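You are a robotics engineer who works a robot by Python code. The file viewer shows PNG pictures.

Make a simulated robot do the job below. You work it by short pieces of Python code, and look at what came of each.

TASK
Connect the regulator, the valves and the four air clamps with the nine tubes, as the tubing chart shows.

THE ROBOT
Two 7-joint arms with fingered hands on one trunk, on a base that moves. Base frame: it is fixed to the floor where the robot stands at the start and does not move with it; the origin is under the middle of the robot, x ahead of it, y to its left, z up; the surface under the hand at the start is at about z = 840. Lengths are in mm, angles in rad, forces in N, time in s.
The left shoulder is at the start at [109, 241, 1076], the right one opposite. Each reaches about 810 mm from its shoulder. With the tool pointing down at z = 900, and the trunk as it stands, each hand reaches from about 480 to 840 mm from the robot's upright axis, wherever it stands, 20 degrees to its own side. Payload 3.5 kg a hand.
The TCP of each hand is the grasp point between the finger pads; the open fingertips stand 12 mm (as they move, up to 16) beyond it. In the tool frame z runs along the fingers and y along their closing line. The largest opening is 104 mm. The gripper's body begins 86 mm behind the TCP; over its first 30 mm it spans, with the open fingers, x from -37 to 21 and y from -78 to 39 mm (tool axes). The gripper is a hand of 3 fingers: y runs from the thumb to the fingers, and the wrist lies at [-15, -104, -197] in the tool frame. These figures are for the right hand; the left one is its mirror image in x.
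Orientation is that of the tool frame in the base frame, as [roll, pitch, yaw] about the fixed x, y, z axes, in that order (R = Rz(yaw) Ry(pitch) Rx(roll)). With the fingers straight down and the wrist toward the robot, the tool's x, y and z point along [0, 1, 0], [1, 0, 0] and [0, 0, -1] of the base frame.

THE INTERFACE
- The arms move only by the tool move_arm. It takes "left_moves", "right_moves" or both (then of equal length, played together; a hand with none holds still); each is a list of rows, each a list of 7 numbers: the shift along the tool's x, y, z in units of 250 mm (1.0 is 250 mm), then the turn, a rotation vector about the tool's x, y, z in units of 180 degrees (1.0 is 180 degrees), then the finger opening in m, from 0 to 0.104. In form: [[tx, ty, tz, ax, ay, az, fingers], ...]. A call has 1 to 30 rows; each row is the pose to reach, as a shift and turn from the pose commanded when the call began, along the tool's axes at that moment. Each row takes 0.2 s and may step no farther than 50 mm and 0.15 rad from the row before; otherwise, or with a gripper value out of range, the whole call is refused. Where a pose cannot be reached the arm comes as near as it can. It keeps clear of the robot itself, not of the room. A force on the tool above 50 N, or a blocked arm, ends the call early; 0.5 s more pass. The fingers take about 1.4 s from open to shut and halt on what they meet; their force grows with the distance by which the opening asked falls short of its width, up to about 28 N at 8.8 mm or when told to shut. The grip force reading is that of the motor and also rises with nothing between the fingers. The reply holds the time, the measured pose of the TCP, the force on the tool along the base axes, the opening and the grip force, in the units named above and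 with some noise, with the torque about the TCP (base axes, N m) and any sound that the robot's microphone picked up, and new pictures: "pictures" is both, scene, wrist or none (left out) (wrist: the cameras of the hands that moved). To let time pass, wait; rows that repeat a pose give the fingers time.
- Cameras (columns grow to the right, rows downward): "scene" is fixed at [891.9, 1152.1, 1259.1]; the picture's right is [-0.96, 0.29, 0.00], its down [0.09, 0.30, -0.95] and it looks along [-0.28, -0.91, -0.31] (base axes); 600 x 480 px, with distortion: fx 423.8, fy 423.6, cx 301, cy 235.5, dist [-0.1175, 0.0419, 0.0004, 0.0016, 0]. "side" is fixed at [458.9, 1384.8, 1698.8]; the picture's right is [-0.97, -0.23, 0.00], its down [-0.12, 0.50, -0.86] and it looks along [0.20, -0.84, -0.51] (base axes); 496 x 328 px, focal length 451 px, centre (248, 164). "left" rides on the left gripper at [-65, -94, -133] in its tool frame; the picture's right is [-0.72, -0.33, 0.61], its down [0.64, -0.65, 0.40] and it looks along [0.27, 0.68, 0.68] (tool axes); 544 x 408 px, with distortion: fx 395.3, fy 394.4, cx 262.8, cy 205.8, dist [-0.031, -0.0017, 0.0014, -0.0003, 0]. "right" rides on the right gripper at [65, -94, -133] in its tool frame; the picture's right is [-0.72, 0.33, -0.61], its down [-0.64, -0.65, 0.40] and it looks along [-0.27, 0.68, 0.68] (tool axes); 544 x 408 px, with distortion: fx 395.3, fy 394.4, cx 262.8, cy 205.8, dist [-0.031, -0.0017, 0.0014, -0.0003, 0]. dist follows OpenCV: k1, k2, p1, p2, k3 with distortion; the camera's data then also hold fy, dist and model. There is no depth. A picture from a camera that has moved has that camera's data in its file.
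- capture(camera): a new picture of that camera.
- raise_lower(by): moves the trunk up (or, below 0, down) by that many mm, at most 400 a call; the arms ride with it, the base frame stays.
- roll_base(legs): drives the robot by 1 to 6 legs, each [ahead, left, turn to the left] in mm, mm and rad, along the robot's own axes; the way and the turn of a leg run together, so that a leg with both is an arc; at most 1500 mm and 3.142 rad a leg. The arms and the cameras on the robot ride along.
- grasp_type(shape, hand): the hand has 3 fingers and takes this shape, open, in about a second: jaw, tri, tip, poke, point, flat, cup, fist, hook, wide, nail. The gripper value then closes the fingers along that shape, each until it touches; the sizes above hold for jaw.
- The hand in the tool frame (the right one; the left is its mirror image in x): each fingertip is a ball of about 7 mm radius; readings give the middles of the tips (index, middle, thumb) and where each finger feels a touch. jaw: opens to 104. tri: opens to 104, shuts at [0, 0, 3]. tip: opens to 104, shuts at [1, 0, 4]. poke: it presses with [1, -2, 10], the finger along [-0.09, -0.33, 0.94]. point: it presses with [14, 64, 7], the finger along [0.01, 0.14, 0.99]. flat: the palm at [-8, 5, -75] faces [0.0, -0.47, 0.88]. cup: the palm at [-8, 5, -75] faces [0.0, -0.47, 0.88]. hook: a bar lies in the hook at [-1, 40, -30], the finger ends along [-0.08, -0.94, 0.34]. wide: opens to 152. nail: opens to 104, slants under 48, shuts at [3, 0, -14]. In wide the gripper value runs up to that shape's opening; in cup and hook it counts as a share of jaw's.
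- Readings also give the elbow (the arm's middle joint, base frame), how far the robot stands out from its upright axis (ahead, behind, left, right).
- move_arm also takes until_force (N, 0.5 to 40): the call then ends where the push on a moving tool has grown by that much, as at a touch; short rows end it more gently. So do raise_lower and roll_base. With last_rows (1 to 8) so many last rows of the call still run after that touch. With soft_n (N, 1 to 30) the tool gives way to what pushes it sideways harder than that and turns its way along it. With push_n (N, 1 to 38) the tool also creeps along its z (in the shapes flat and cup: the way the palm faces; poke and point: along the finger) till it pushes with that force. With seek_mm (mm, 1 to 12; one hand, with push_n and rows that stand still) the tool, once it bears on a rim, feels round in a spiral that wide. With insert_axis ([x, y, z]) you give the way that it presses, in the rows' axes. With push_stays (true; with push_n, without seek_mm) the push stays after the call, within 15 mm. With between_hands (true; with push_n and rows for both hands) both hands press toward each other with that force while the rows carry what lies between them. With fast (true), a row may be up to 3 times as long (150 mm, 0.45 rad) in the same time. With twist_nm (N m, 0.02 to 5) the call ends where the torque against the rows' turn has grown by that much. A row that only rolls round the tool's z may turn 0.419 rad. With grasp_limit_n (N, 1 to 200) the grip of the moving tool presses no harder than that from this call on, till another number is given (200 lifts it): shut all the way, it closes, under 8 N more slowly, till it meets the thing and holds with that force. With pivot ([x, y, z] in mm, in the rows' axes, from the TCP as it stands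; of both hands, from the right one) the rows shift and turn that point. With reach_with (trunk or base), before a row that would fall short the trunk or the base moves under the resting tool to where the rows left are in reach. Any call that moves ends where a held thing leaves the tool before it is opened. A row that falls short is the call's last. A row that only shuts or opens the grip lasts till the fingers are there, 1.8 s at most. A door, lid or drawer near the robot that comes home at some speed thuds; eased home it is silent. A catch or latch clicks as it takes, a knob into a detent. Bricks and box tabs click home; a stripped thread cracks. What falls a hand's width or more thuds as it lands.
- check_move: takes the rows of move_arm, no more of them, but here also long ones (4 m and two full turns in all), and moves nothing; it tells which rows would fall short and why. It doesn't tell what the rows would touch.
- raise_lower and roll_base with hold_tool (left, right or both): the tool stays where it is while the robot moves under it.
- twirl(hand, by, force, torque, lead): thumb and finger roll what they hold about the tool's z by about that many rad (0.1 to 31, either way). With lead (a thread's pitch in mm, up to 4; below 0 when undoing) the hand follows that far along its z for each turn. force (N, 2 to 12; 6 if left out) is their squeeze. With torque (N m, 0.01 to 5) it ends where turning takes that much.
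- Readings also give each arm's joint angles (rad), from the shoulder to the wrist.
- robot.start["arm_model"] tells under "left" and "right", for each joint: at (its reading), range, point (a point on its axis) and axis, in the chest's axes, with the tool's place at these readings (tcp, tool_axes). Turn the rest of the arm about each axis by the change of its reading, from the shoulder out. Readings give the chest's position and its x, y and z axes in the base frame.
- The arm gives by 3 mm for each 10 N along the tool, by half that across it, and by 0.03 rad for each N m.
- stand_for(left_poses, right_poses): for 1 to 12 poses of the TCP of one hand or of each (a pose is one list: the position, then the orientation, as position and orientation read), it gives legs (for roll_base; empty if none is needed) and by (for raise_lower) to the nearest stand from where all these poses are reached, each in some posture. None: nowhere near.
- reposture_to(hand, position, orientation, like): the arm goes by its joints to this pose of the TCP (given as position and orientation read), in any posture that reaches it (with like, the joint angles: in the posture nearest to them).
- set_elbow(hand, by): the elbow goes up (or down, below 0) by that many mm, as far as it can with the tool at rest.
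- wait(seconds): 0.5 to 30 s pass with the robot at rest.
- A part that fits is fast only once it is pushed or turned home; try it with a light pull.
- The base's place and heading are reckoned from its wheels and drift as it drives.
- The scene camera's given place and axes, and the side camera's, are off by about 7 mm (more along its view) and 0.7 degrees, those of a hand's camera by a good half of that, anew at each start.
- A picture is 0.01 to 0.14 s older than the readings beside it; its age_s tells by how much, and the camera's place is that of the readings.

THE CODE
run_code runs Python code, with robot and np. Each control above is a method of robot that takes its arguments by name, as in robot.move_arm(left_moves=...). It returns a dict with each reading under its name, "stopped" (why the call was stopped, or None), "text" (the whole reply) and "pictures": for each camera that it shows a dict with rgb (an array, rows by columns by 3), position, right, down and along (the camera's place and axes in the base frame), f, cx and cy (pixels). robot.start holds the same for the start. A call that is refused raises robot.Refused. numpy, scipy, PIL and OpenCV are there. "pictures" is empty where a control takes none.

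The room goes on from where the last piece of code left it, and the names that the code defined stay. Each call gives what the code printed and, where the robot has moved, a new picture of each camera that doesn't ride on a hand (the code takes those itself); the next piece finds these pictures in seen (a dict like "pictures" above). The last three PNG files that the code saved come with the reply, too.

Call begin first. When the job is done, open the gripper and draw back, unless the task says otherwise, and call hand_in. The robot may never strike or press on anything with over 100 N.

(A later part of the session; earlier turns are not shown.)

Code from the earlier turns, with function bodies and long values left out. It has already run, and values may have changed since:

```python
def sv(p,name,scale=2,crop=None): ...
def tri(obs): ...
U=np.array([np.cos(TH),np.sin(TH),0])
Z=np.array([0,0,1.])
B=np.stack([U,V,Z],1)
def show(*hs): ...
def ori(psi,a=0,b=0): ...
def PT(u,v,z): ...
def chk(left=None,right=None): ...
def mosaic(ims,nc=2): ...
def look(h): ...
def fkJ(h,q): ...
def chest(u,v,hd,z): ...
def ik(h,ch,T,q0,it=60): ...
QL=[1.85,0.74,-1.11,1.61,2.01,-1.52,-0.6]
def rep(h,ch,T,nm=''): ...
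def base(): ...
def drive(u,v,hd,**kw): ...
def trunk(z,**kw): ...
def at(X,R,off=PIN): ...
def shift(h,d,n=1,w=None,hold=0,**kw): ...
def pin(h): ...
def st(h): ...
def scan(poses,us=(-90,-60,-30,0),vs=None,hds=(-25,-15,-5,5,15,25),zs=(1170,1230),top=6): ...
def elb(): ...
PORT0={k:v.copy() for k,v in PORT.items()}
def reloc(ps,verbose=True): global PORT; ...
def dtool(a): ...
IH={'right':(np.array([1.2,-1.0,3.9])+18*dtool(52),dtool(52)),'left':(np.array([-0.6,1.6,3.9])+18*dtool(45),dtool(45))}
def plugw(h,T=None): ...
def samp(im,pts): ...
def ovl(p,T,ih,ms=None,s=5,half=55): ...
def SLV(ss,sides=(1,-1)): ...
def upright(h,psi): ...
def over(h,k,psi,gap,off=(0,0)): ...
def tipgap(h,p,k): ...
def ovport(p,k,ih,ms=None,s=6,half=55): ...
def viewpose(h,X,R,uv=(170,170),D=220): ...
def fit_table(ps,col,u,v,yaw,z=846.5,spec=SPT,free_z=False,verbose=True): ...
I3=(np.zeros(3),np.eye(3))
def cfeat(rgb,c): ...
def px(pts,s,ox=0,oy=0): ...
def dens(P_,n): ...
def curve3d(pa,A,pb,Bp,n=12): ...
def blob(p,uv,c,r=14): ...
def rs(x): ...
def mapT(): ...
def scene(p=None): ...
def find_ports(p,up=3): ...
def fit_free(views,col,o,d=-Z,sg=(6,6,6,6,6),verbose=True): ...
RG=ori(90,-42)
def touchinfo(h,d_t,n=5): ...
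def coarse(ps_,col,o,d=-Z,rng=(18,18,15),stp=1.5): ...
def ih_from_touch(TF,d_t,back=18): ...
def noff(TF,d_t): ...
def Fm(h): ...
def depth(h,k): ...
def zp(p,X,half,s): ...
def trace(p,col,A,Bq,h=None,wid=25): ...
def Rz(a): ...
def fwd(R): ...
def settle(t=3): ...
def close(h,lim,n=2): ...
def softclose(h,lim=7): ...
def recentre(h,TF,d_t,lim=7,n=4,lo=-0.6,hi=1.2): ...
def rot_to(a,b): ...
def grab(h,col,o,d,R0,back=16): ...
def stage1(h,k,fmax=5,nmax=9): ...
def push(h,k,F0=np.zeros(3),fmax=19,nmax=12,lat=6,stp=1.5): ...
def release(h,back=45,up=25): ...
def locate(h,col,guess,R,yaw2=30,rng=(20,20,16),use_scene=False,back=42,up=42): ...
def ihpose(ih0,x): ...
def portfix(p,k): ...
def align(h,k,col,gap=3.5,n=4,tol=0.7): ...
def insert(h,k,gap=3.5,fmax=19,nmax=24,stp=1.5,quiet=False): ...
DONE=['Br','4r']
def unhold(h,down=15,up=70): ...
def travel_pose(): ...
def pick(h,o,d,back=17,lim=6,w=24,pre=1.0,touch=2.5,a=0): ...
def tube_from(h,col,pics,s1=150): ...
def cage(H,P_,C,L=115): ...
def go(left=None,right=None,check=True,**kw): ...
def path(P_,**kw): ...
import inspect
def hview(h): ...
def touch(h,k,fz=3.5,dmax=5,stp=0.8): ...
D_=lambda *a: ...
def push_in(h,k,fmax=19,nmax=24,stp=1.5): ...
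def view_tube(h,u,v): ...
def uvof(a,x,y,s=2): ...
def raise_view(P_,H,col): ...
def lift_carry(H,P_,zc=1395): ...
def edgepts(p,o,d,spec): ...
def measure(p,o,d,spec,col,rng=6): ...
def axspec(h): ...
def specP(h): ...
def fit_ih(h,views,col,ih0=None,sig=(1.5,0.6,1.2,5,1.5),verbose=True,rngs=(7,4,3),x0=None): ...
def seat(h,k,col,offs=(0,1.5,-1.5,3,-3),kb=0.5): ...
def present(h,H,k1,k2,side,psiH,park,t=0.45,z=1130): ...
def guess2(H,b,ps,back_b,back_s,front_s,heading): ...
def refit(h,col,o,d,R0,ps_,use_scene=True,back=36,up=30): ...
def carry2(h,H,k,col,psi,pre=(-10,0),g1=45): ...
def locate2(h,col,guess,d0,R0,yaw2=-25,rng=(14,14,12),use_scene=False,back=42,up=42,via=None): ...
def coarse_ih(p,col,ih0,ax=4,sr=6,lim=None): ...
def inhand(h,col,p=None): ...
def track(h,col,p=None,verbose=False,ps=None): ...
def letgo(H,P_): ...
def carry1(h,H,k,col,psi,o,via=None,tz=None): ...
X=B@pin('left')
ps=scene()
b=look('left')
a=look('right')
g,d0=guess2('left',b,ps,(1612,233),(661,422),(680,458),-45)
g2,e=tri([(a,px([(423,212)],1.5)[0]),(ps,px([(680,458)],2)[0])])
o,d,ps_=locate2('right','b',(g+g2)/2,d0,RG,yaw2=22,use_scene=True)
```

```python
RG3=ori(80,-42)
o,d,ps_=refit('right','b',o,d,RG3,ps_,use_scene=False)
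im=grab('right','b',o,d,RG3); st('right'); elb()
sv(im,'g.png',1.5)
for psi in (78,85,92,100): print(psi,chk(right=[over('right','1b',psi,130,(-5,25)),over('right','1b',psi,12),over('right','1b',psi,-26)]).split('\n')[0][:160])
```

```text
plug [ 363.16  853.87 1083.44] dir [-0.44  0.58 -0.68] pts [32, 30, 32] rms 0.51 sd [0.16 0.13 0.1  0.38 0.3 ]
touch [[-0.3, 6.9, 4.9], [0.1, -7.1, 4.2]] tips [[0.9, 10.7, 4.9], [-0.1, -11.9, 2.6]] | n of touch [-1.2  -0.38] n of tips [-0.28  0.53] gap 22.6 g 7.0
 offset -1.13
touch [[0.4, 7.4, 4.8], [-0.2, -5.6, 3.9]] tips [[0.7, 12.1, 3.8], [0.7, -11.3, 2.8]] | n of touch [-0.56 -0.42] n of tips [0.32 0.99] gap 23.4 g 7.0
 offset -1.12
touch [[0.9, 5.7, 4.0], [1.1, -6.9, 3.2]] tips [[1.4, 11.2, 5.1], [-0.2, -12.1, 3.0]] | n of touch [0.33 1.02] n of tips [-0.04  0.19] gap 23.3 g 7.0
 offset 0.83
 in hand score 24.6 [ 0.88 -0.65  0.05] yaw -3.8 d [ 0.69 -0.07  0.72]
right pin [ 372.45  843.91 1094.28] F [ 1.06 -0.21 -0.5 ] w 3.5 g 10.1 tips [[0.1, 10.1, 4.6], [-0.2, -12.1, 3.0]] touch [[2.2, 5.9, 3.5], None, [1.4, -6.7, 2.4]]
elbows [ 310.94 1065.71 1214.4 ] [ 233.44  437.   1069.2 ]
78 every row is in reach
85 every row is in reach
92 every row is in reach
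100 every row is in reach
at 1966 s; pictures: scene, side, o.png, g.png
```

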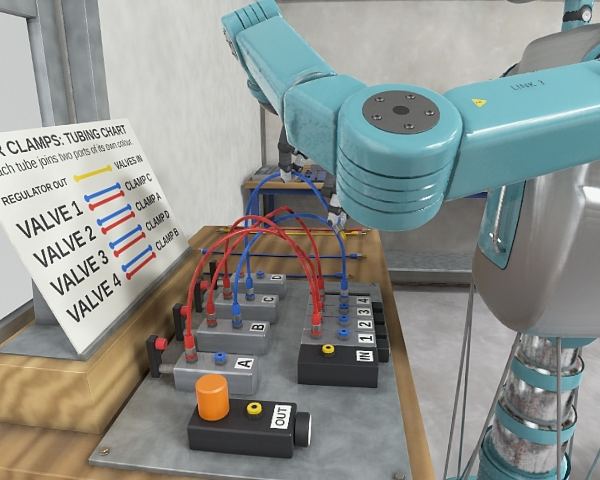

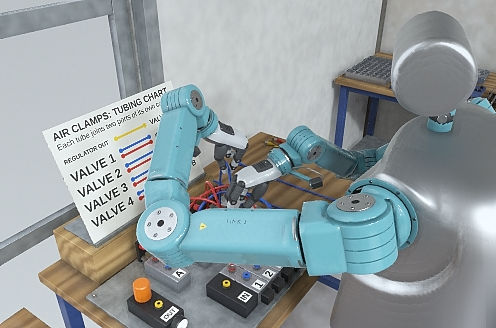

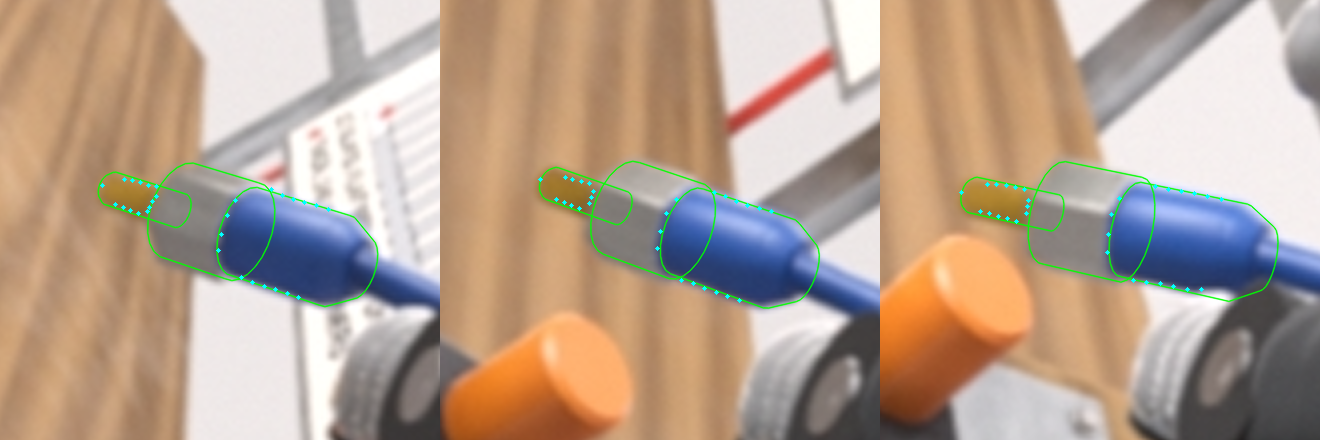

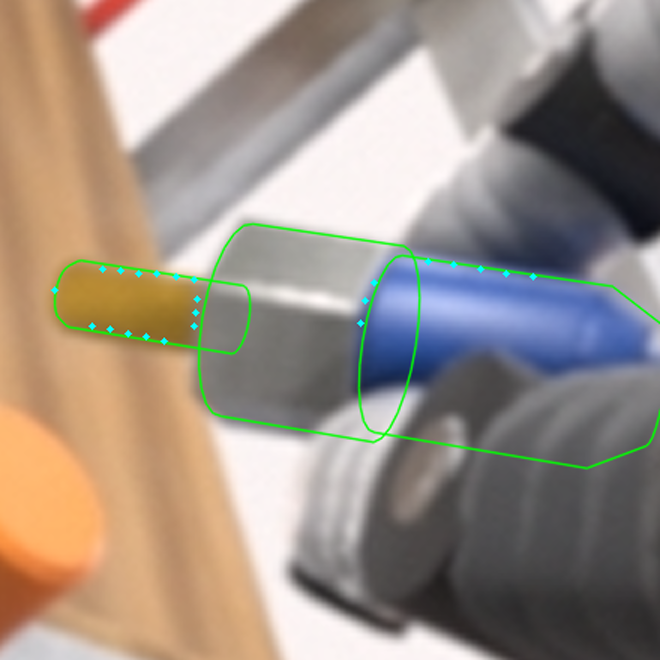

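```python
def carry2(h,H,k,col,psi,vias):
    unhold(H,down=6,up=90)
    for gap,of in vias+[(9,(0,0))]:
        p,m=track(h,col); print('piv',p['piv'],p['npts'])
        go(**{h:over(h,k,psi,gap,of)},step=8 if gap>20 else 5,astep=0.05,until_force=3)
    p,m=track(h,col); print('piv',p['piv'],p['npts']); st(h); elb()
    sv(ovport(p,k,IH[h],m[0],6,70),'o.png',1); sv(p,'h.png',1.5); sv(scene(),'s.png',2)
carry2('right','left','1b','b',88,[(130,(-5,20)),(40,(-6,8))])
```

```text
left pin [ 448.76  764.82 1134.93] F [-0.05 -0.13  0.4 ] w 39.8 g 0.1 tips [[0.1, 26.6, 3.5], [0.0, -27.9, 2.9]] touch None
piv 1.7 [25]
piv 4.6 [26]
piv 3.5 [26]
piv 3.2 [26]
right pin [360.46 813.97 942.81] F [0.28 0.11 0.1 ] w 3.1 g 9.6 tips [[0.1, 10.1, 4.6], [0.6, -12.2, 4.1]] touch [[2.4, 6.3, 3.9], None, [0.0, -7.0, 2.9]]
elbows [ 321.74 1052.44 1264.2 ] [ 225.05  430.6  1063.3 ]
at 1984 s; pictures: scene, side, o.png, h.png, s.png
```

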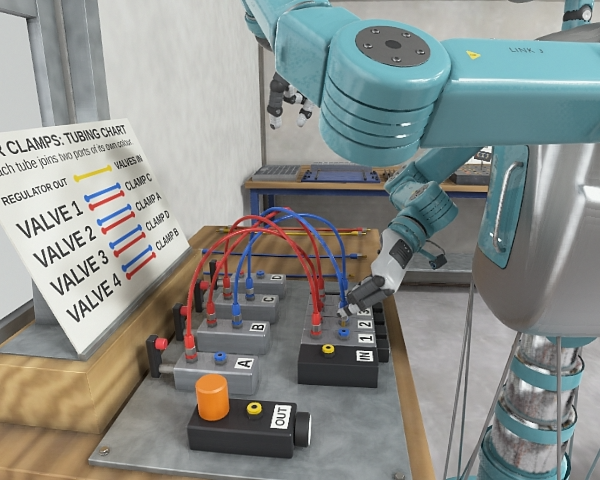

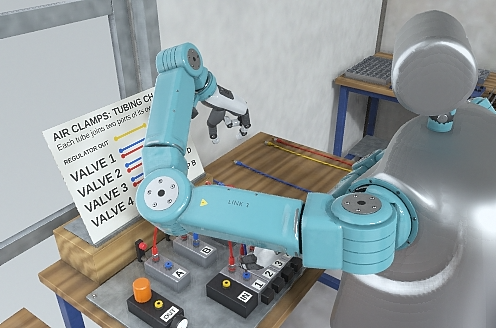

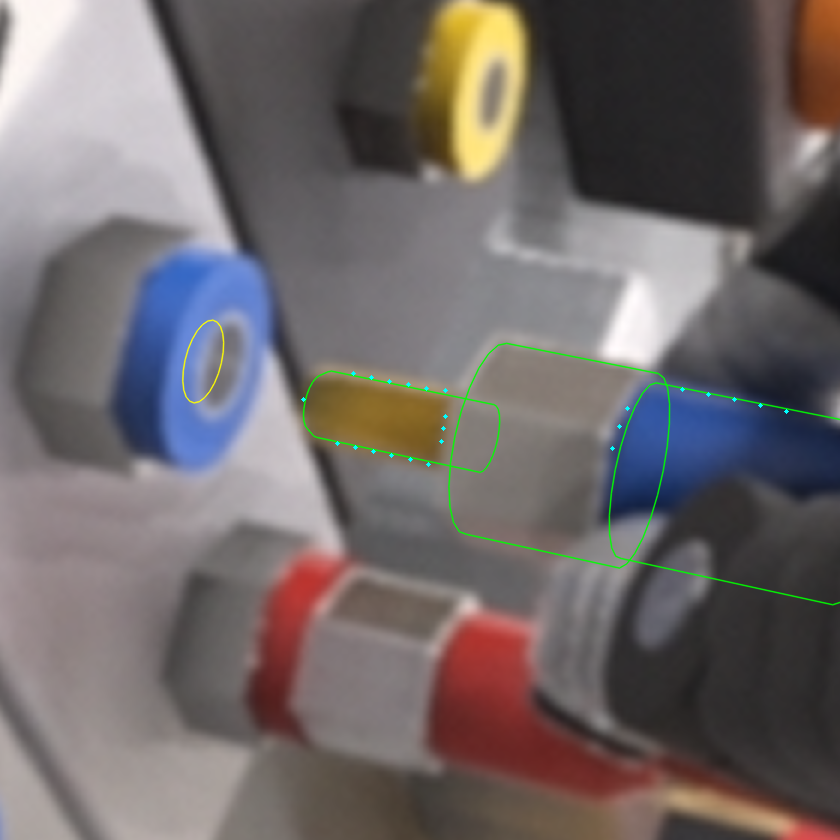

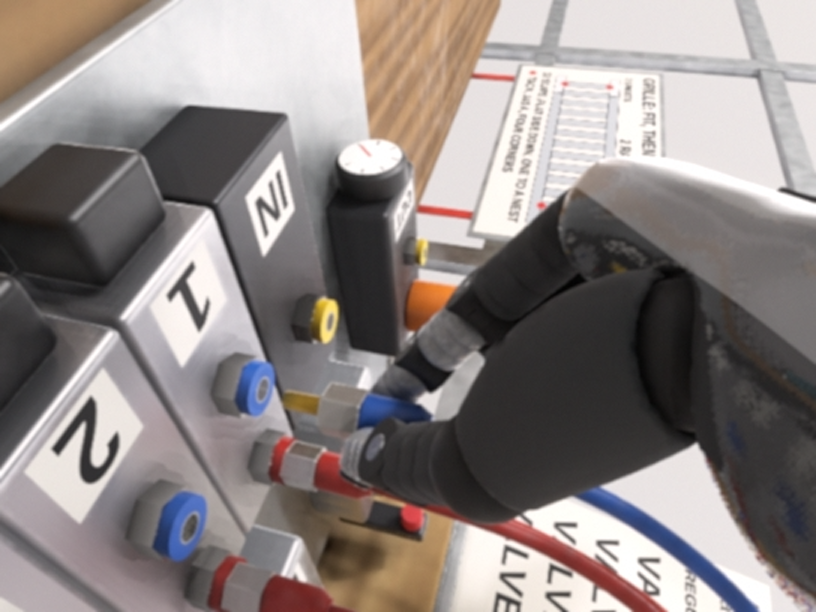

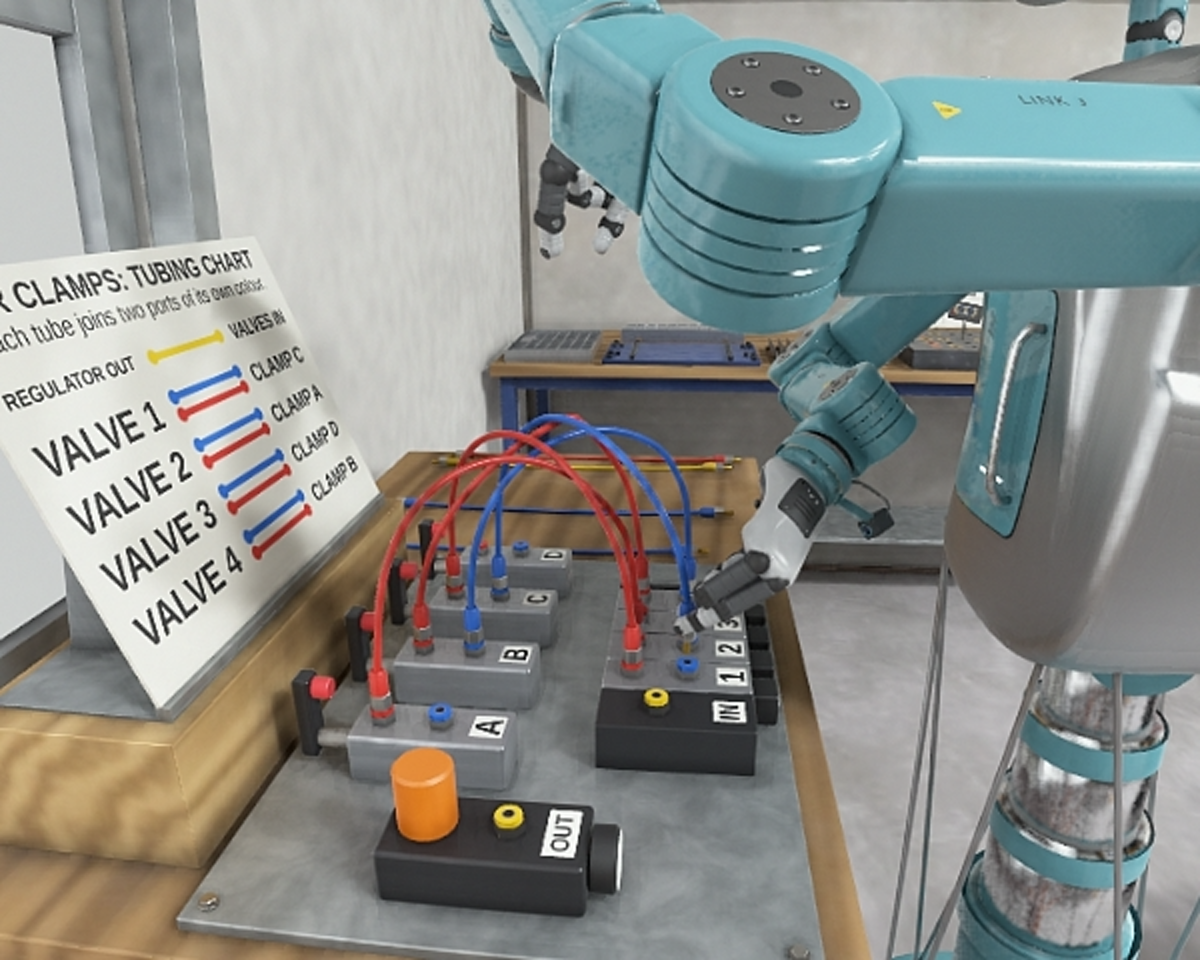

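```python
reloc([look('right')])
why=seat('right','1b','b')
if why=='snap':
    release('right',40,45); DONE.append('1b'); sv(look('right'),'h.png',1.5); sv(scene(),'s.png',2)
```

```text
map shift [-10.31  25.98] mrad 36.8
  right {'1b': [0.1, 0.4], '2b': [0.2, -0.2]}
 align err [ 0.14  1.45 -5.13] dl [-0.32 -0.01  0.21] ['1b', '2b', 'IN'] axis [ 0.01 -0.01] piv 3.3 [26]
 align err [ 0.56  0.17 -0.71] dl [-0.97 -0.05 -1.18] ['1b', '2b'] axis [ 0.02 -0.  ] piv 2.3 [26]
 tip y -1.4 toward camera 0.7 hv [0.84 0.54]
>> heard: snap
c2.5 d-1.3 F(-0.3,-0.1,0.1) | c4.0 d0.8 F(-0.1,-0.3,0.5) | c5.5 d1.4 F(0.0,-0.4,0.1) | c7.0 d1.6 F(0.1,-1.1,1.8) | c8.5 d2.9 F(0.3,-0.9,3.0) | c10.0 d4.9 F(0.5,-0.4,3.9) | c11.5 d6.1 F(-0.2,0.2,3.5) | c13.0 d6.5 F(0.6,-0.1,4.4) | c14.5 d7.5 F(-0.0,-0.3,5.8) | c16.0 d8.8 F(0.2,-0.5,7.2) | c17.5 d9.3 F(0.2,-0.2,8.4) | c19.0 d10.5 F(0.1,0.1,9.5) | c20.5 d10.7 F(0.3,-0.1,11.2) | c22.0 d13.3 F(0.7,0.0,9.5) | c23.5 d14.8 F(0.7,0.2,9.4)
-> snap end [-2.61 -1.29] lat [ 0.19 -0.79]
at 2007 s; pictures: scene, side, o.png, h.png, s.png
```

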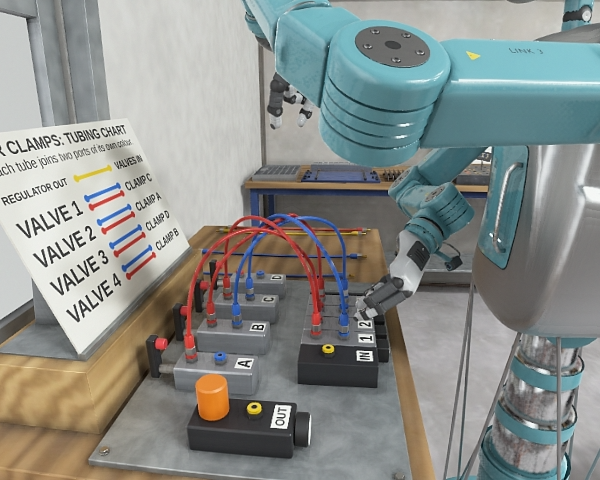

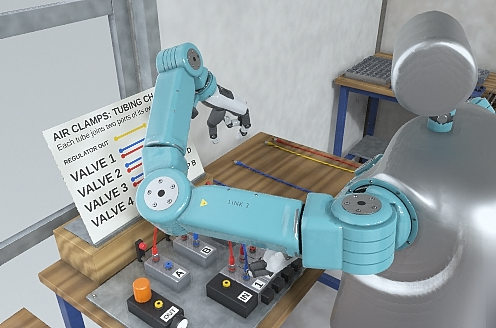

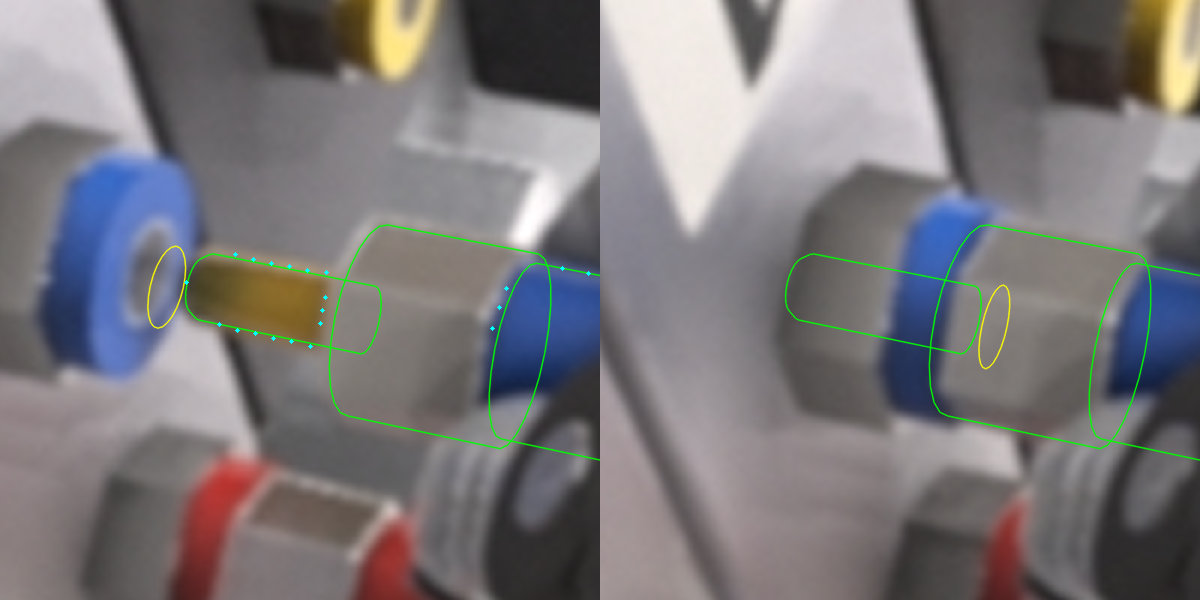

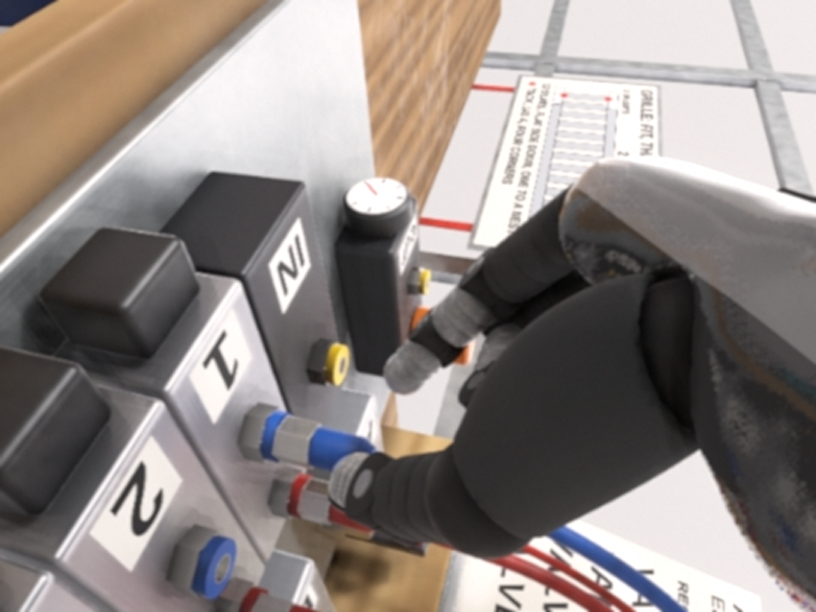

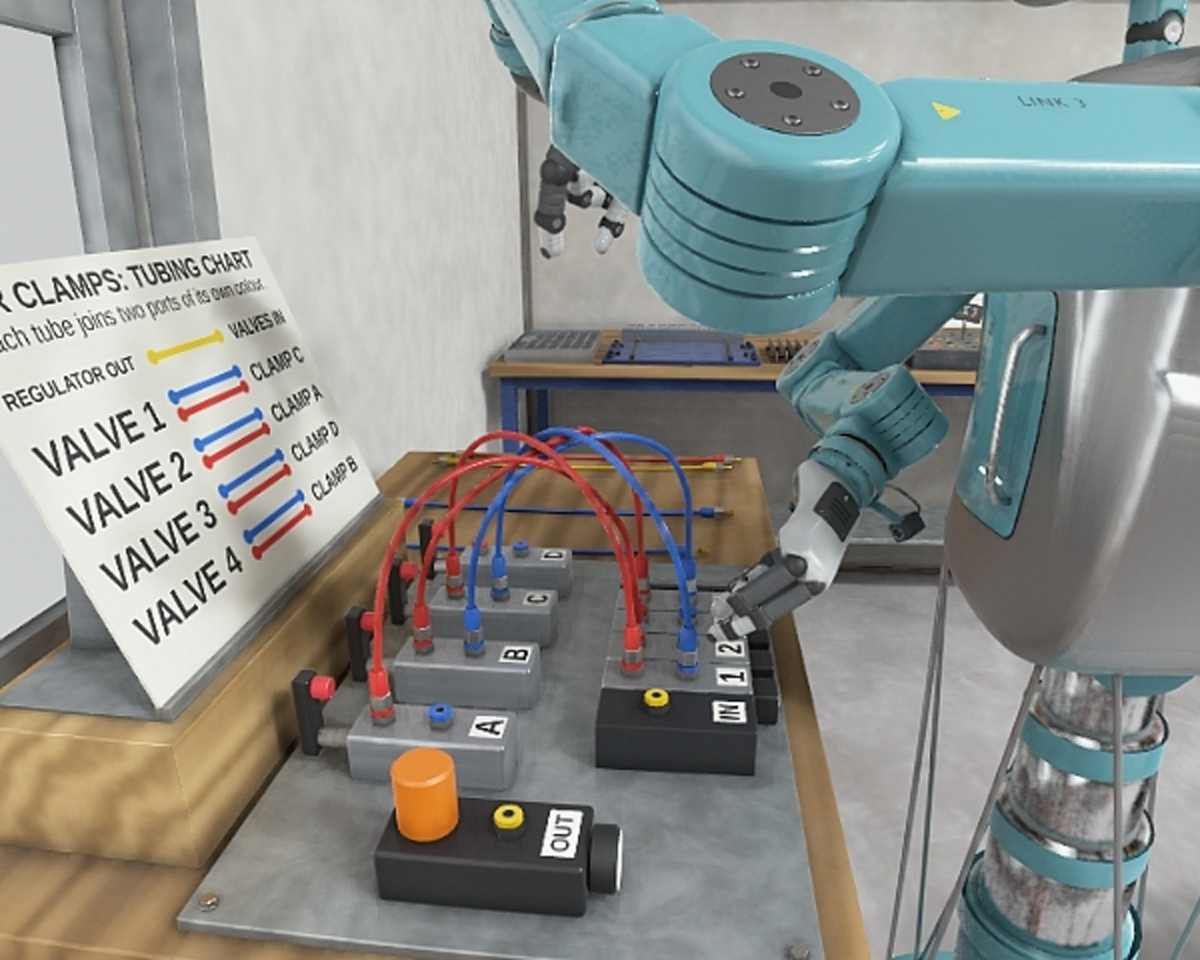

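```python
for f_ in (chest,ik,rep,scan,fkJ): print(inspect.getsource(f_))
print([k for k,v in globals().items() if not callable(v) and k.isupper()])
print(robot.start['arm_model']['left'] if False else '')
show()
```

```text
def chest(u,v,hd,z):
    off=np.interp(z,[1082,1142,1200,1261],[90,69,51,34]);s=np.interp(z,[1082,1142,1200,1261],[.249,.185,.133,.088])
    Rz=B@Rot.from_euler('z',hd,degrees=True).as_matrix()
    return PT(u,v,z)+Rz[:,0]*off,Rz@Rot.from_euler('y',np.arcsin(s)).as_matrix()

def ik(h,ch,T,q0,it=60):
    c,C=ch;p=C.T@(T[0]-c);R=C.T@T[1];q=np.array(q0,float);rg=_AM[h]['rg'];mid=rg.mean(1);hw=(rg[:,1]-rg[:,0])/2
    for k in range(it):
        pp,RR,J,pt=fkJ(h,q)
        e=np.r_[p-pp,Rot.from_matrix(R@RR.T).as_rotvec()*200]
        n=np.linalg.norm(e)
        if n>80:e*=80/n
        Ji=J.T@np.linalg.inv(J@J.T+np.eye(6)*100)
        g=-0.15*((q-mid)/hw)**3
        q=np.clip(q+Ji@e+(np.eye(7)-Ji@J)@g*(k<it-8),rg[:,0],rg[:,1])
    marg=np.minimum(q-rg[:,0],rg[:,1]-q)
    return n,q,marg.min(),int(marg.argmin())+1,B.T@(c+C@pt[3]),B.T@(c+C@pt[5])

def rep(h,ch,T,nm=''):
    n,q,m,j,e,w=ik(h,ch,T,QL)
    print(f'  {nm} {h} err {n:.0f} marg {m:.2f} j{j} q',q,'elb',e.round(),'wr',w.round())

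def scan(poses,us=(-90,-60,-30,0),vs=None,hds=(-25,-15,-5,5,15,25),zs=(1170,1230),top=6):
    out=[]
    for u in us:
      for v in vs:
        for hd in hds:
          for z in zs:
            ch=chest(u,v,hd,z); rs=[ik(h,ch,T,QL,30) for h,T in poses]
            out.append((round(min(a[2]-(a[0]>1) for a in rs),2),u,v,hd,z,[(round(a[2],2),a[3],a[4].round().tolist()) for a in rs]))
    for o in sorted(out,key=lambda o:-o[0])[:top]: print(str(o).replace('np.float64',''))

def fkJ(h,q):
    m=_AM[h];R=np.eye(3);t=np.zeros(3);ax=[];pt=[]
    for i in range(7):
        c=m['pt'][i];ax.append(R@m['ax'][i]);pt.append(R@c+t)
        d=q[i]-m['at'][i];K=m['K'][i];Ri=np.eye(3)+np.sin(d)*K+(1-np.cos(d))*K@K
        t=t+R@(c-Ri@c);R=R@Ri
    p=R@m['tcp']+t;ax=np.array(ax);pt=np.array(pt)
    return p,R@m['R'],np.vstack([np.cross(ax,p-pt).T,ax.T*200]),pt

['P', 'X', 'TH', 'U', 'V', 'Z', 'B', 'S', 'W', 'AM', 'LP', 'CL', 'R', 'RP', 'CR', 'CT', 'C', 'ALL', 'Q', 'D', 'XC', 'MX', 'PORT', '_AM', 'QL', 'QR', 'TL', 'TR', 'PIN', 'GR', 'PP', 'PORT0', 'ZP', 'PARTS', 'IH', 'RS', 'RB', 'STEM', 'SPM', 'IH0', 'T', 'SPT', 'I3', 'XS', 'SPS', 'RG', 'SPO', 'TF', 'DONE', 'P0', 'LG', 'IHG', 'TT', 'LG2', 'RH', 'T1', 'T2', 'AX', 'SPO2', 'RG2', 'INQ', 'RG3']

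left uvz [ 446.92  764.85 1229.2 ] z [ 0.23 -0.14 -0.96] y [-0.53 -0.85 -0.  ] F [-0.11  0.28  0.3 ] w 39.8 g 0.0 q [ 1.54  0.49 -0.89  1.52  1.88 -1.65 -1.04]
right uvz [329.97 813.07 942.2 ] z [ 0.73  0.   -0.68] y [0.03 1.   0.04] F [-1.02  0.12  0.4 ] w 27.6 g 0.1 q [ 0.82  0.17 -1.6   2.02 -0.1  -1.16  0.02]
at 2007 s; pictures: none, as the robot has not moved
```

```python
def archpts(k1,k2,hh=165,P=None):
    P=P or PORT0; t=np.linspace(0,np.pi,25)[:,None]; a_,b_=B.T@P[k1],B.T@P[k2]
    return (a_+b_)/2+(a_-b_)/2*np.cos(t)+np.array([0,0,hh])*np.sin(t)**0.8
AR=np.vstack([archpts('4b','Bb'),archpts('4r','Br'),archpts('1b','Cb'),archpts('1r','Cr')])
def segd(a_,b_,P):
    t=np.clip((P-a_)@(b_-a_)/((b_-a_)@(b_-a_)),0,1); return np.linalg.norm(P-(a_+t[:,None]*(b_-a_)),axis=1).min()
out=[]
for psi in (-25,-40,-55):
  poses=[('left',at(PT(597,565,914),ori(psi,42))),('left',at(PT(590,520,1030),ori(psi,42))),('right',at(PT(525,620,1165),ori(60,0))),('right',at(PT(520,575,1275),ori(60,0)))]
  for u in (-20,):
    for v in (250,320,390,460):
      for hd in (0,12,24):
        for z in (1261,):
            ch=chest(u,v,hd,z); rs=[ik(h,ch,T,QL,30) for h,T in poses]
            cl=min(segd(r[4],r[5],AR) for r in rs[:2])
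            out.append((round(min(r[2]-(r[0]>1) for r in rs),2),round(cl),psi,u,v,hd,z,[(round(r[2],2),r[3]) for r in rs],rs[0][4].round().tolist(),rs[0][5].round().tolist()))
for o_ in sorted(out,key=lambda o:-min(o[0],0.3)-min(o[1],130)/400)[:14]: print(str(o_).replace('np.float64',''))
```

```text
((0.4), 127, -40, -20, 320, 24, 1261, [((0.42), 2), ((0.42), 2), ((0.4), 2), ((0.48), 2)], [186.0, 649.0, 1120.0], [438.0, 538.0, 1073.0])
((0.28), 158, -25, -20, 320, 24, 1261, [((0.28), 2), ((0.29), 2), ((0.4), 2), ((0.48), 2)], [201.0, 610.0, 1129.0], [451.0, 497.0, 1073.0])
((0.3), 121, -25, -20, 390, 12, 1261, [((0.47), 2), ((0.42), 2), ((0.3), 2), ((0.37), 2)], [247.0, 684.0, 1119.0], [451.0, 497.0, 1073.0])
((0.25), 120, -40, -20, 390, 24, 1261, [((0.26), 2), ((0.25), 2), ((0.68), 2), ((0.57), 6)], [198.0, 673.0, 1122.0], [438.0, 538.0, 1073.0])
((0.3), 99, -40, -20, 390, 12, 1261, [((0.6), 2), ((0.56), 2), ((0.3), 2), ((0.37), 2)], [231.0, 723.0, 1109.0], [438.0, 538.0, 1073.0])
((0.4), 97, -55, -20, 320, 24, 1261, [((0.5), 2), ((0.52), 2), ((0.4), 2), ((0.48), 2)], [177.0, 672.0, 1120.0], [437.0, 580.0, 1073.0])
((0.36), 93, -40, -20, 460, 12, 1261, [((0.41), 2), ((0.36), 2), ((0.57), 2), ((0.59), 6)], [246.0, 737.0, 1113.0], [438.0, 538.0, 1073.0])
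((0.36), 91, -55, -20, 390, 24, 1261, [((0.36), 2), ((0.36), 2), ((0.68), 2), ((0.57), 6)], [190.0, 704.0, 1118.0], [437.0, 580.0, 1073.0])
((0.2), 119, -25, -20, 460, 12, 1261, [((0.25), 2), ((0.2), 2), ((0.57), 2), ((0.59), 6)], [255.0, 690.0, 1126.0], [451.0, 497.0, 1073.0])
((0.3), 77, -55, -20, 390, 12, 1261, [((0.7), 2), ((0.68), 2), ((0.3), 2), ((0.37), 2)], [218.0, 751.0, 1106.0], [437.0, 580.0, 1073.0])
((0.48), 70, -55, -20, 460, 12, 1261, [((0.53), 2), ((0.48), 2), ((0.57), 2), ((0.59), 6)], [236.0, 772.0, 1106.0], [437.0, 580.0, 1073.0])
((0.2), 90, -25, -20, 460, 0, 1261, [((0.59), 2), ((0.48), 6), ((0.2), 2), ((0.25), 2)], [301.0, 729.0, 1119.0], [451.0, 497.0, 1073.0])
((0.08), 154, -25, -20, 390, 24, 1261, [((0.08), 2), ((0.08), 2), ((0.68), 2), ((0.57), 6)], [208.0, 622.0, 1137.0], [451.0, 497.0, 1073.0])
((0.17), 87, -55, -20, 460, 24, 1261, [((0.19), 2), ((0.17), 2), ((0.72), 6), ((0.55), 6)], [201.0, 723.0, 1122.0], [437.0, 580.0, 1073.0])
at 2007 s; pictures: none, as the robot has not moved
```

```python
go(left=at(PT(450,860,1235),ori(-100,0)),step=20,until_force=4)
go(right=at(PT(325,790,1040),ori(88,-32)),step=12,until_force=3)
go(right=at(PT(345,720,1140),ori(85,-15)),step=15,until_force=3)
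travel_pose(); drive(-20,140,0); trunk(1262)
a=view_tube('left',312,92); elb()
sv(a,'h.png',2)
```

```text
Traceback (most recent call last):
  File "code172", line 2, in <module>
    go(right=at(PT(325,790,1040),ori(88,-32)),step=12,until_force=3)
    ~~^^^^^^^^^^^^^^^^^^^^^^^^^^^^^^^^^^^^^^^^^^^^^^^^^^^^^^^^^^^^^^
  File "code100", line 7, in go
    if not t.startswith('every'): raise RuntimeError(t)
                                  ^^^^^^^^^^^^^^^^^^^^^
RuntimeError: right hand would fall short: row 1 (row 1: the arm would meet the robot's body; short by 98.0 mm and 0.244 rad; another posture of the arm reaches the last pose; with reach_with the robot looks for a place from which the rows are in reach)
at 2011 s; pictures: scene, side
```

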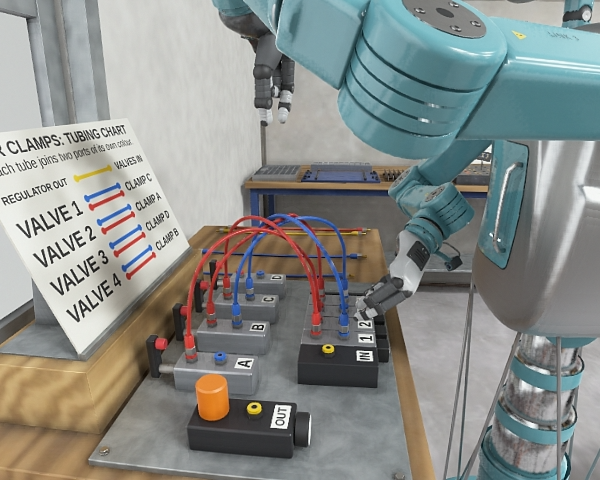

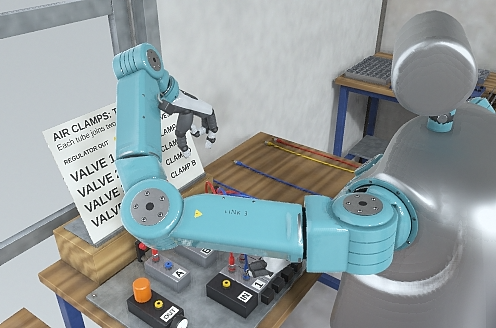

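```python
u0,v0,hd=base(); drive(u0-90,v0,hd); st('right')
go(right=at(PT(285,760,1040),ori(88,-28)),step=15,until_force=3)
go(right=at(PT(300,660,1150),ori(80,-10)),step=20,until_force=3)
travel_pose(); drive(-20,140,0); trunk(1262)
a=view_tube('left',312,92); elb()
sv(a,'h.png',2)
```

```text
base [-107.6  707.2   -3.6]
right pin [245.25 813.54 938.81] F [ 0.91  0.16 -0.4 ] w 27.6 g 0.1 tips [[-0.7, 21.1, 3.4], [0.6, -21.1, 3.3]] touch None
right off by 3.7 0.003
right off by 4.2 0.004
base [-18.  165.6   0.9]
left off by 3.2 0.009
elbows [ 271.09  460.28 1078.8 ] [ 270.87 -252.57 1181.3 ]
at 2046 s; pictures: scene, side, h.png
```

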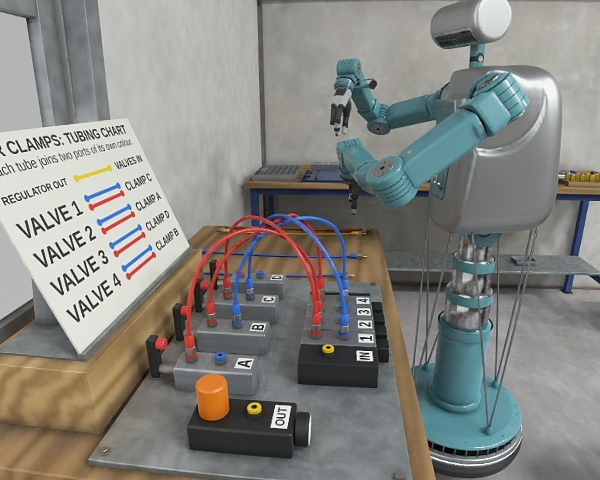

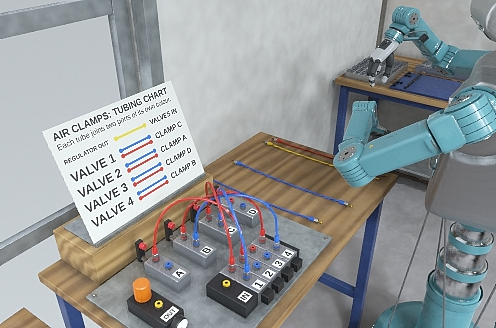

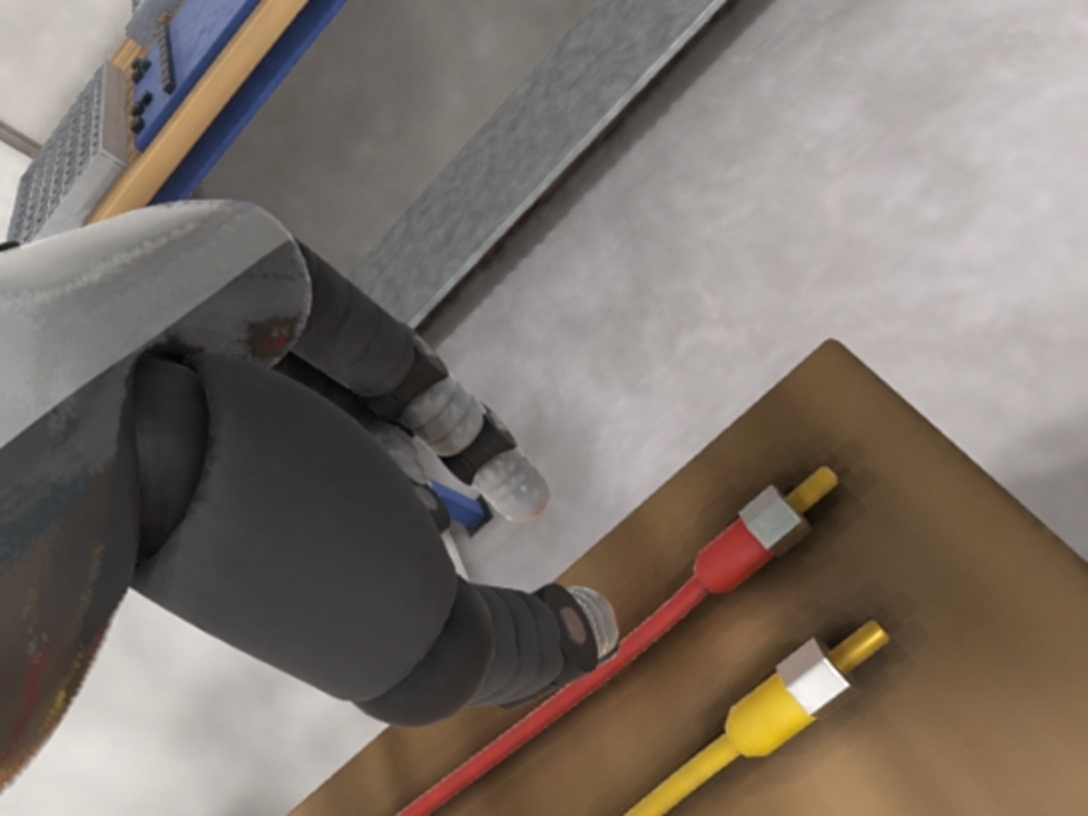

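```python
q=uvof(a,792,502); print(q, uvof(a,836,660), uvof(a,832,340))
(o,d),x,ms=fit_table([a],'r',q[0],q[1],180)
sv(ovl(a,I3,(o,d),ms[0],5,60),'f.png',1)
ok=pick('left',o,d); print(ok)
if ok: C=raise_view('left','right','r')
```

```text
[316.22  87.38 846.5 ] [330.83 127.88 846.5 ] [278.98  54.7  846.5 ]
plug u,v,yaw,z,el,bias [317.54  88.35 182.59 846.5    0.     0.4    0.4 ] pts [29] rms 0.08
left off by 3.2 0.006
left pin [334.05  89.83 849.4 ] F [0.19 0.84 2.4 ] w 25.8 g 6.8 tips [[-0.1, 19.1, 3.9], [-0.2, -20.4, 3.2]] touch [[-3.1, 20.9, 12.3], None, [-4.4, -22.8, 12.3]]
left pin [334.29  90.05 848.  ] F [0.05 0.13 1.3 ] w 17.2 g 6.4 tips [[-0.6, 12.4, 2.9], [-1.2, -12.8, 1.3]] touch [[-1.5, 7.2, 5.1], None, [-0.5, -7.1, 3.0]]
left pin [335.16  90.3  860.9 ] F [ 0.26 -0.11 -0.6 ] w 14.9 g 6.2 tips [[-0.6, 12.4, 2.9], [-1.2, -12.8, 1.3]] touch [[-0.6, 5.8, 3.6], None, [-1.0, -7.0, 3.2]]
True
left pin [352.47  90.34 972.6 ] F [0.03 0.98 0.5 ] w 14.2 g 5.7 tips [[-0.8, 11.3, 2.7], [-0.6, -12.8, 1.8]] touch [[-1.9, 6.2, 4.4], None, [-0.4, -7.0, 3.2]]
tube [-0.51, -0.0002, 0.015, 3.0] score 0.84
elbows [ 284.21  450.56 1095.6 ] [ 304.97 -170.79 1144.7 ]
at 2071 s; pictures: scene, side, f.png, o.png
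```

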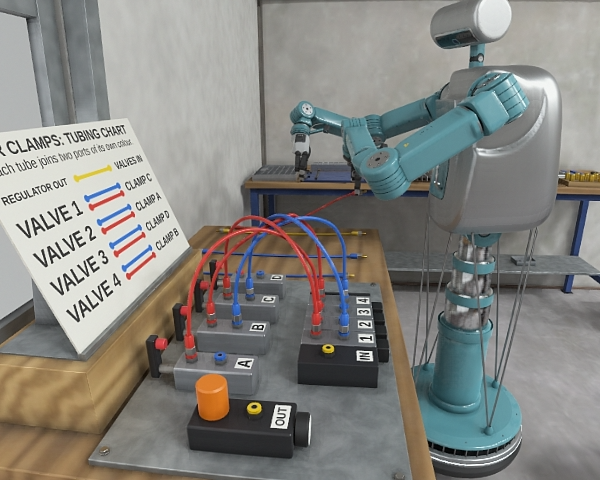

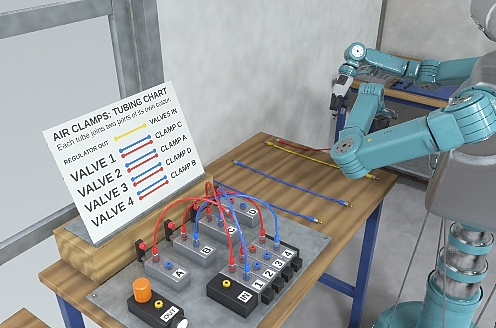

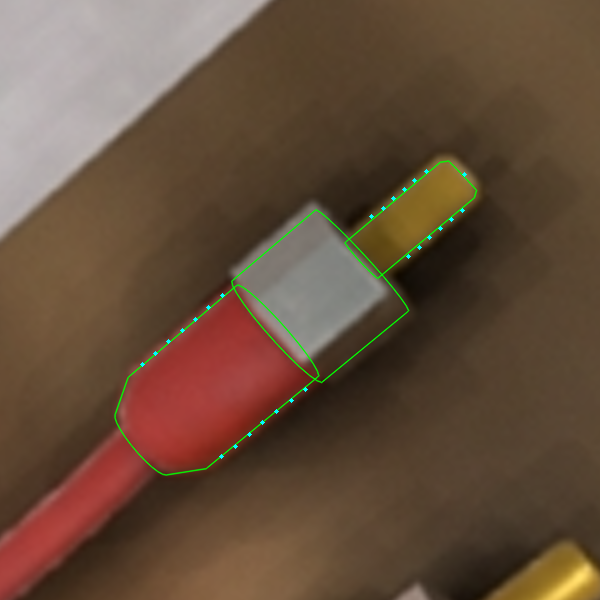

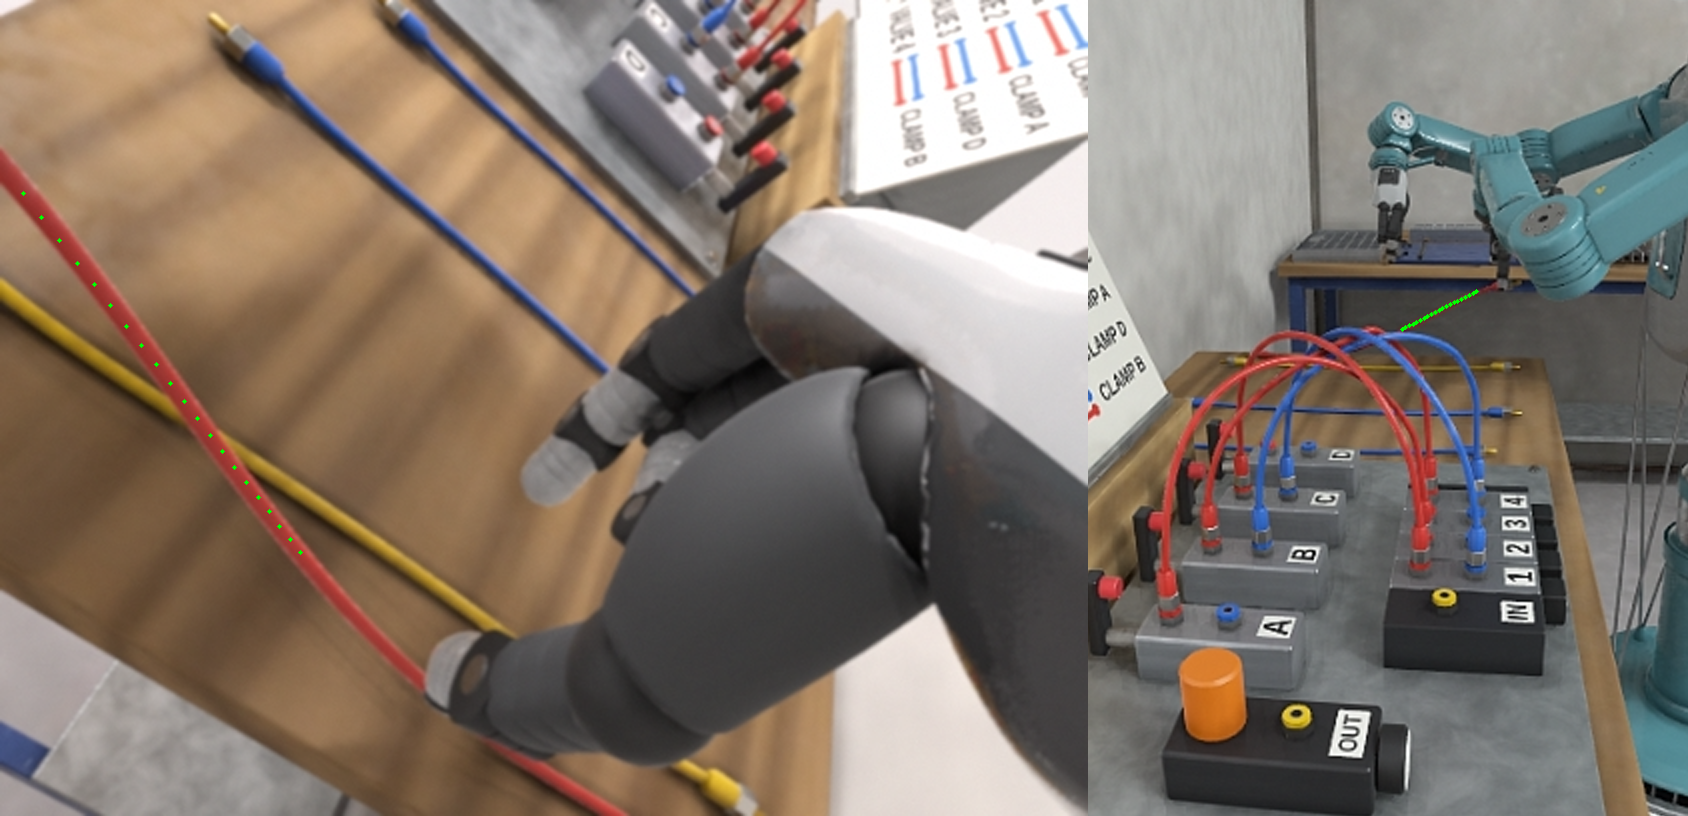

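```python
im=cage('right','left',C); sv(im,'o.png',1.5)
```

```text
right pin [467.55  92.48 902.4 ] F [ 0.57  0.45 -0.3 ] w 0.0 g 6.8 tips [[1.1, 2.8, 3.1], [-0.4, -4.8, 4.4]] touch None
at 2079 s; pictures: scene, side, o.png
```

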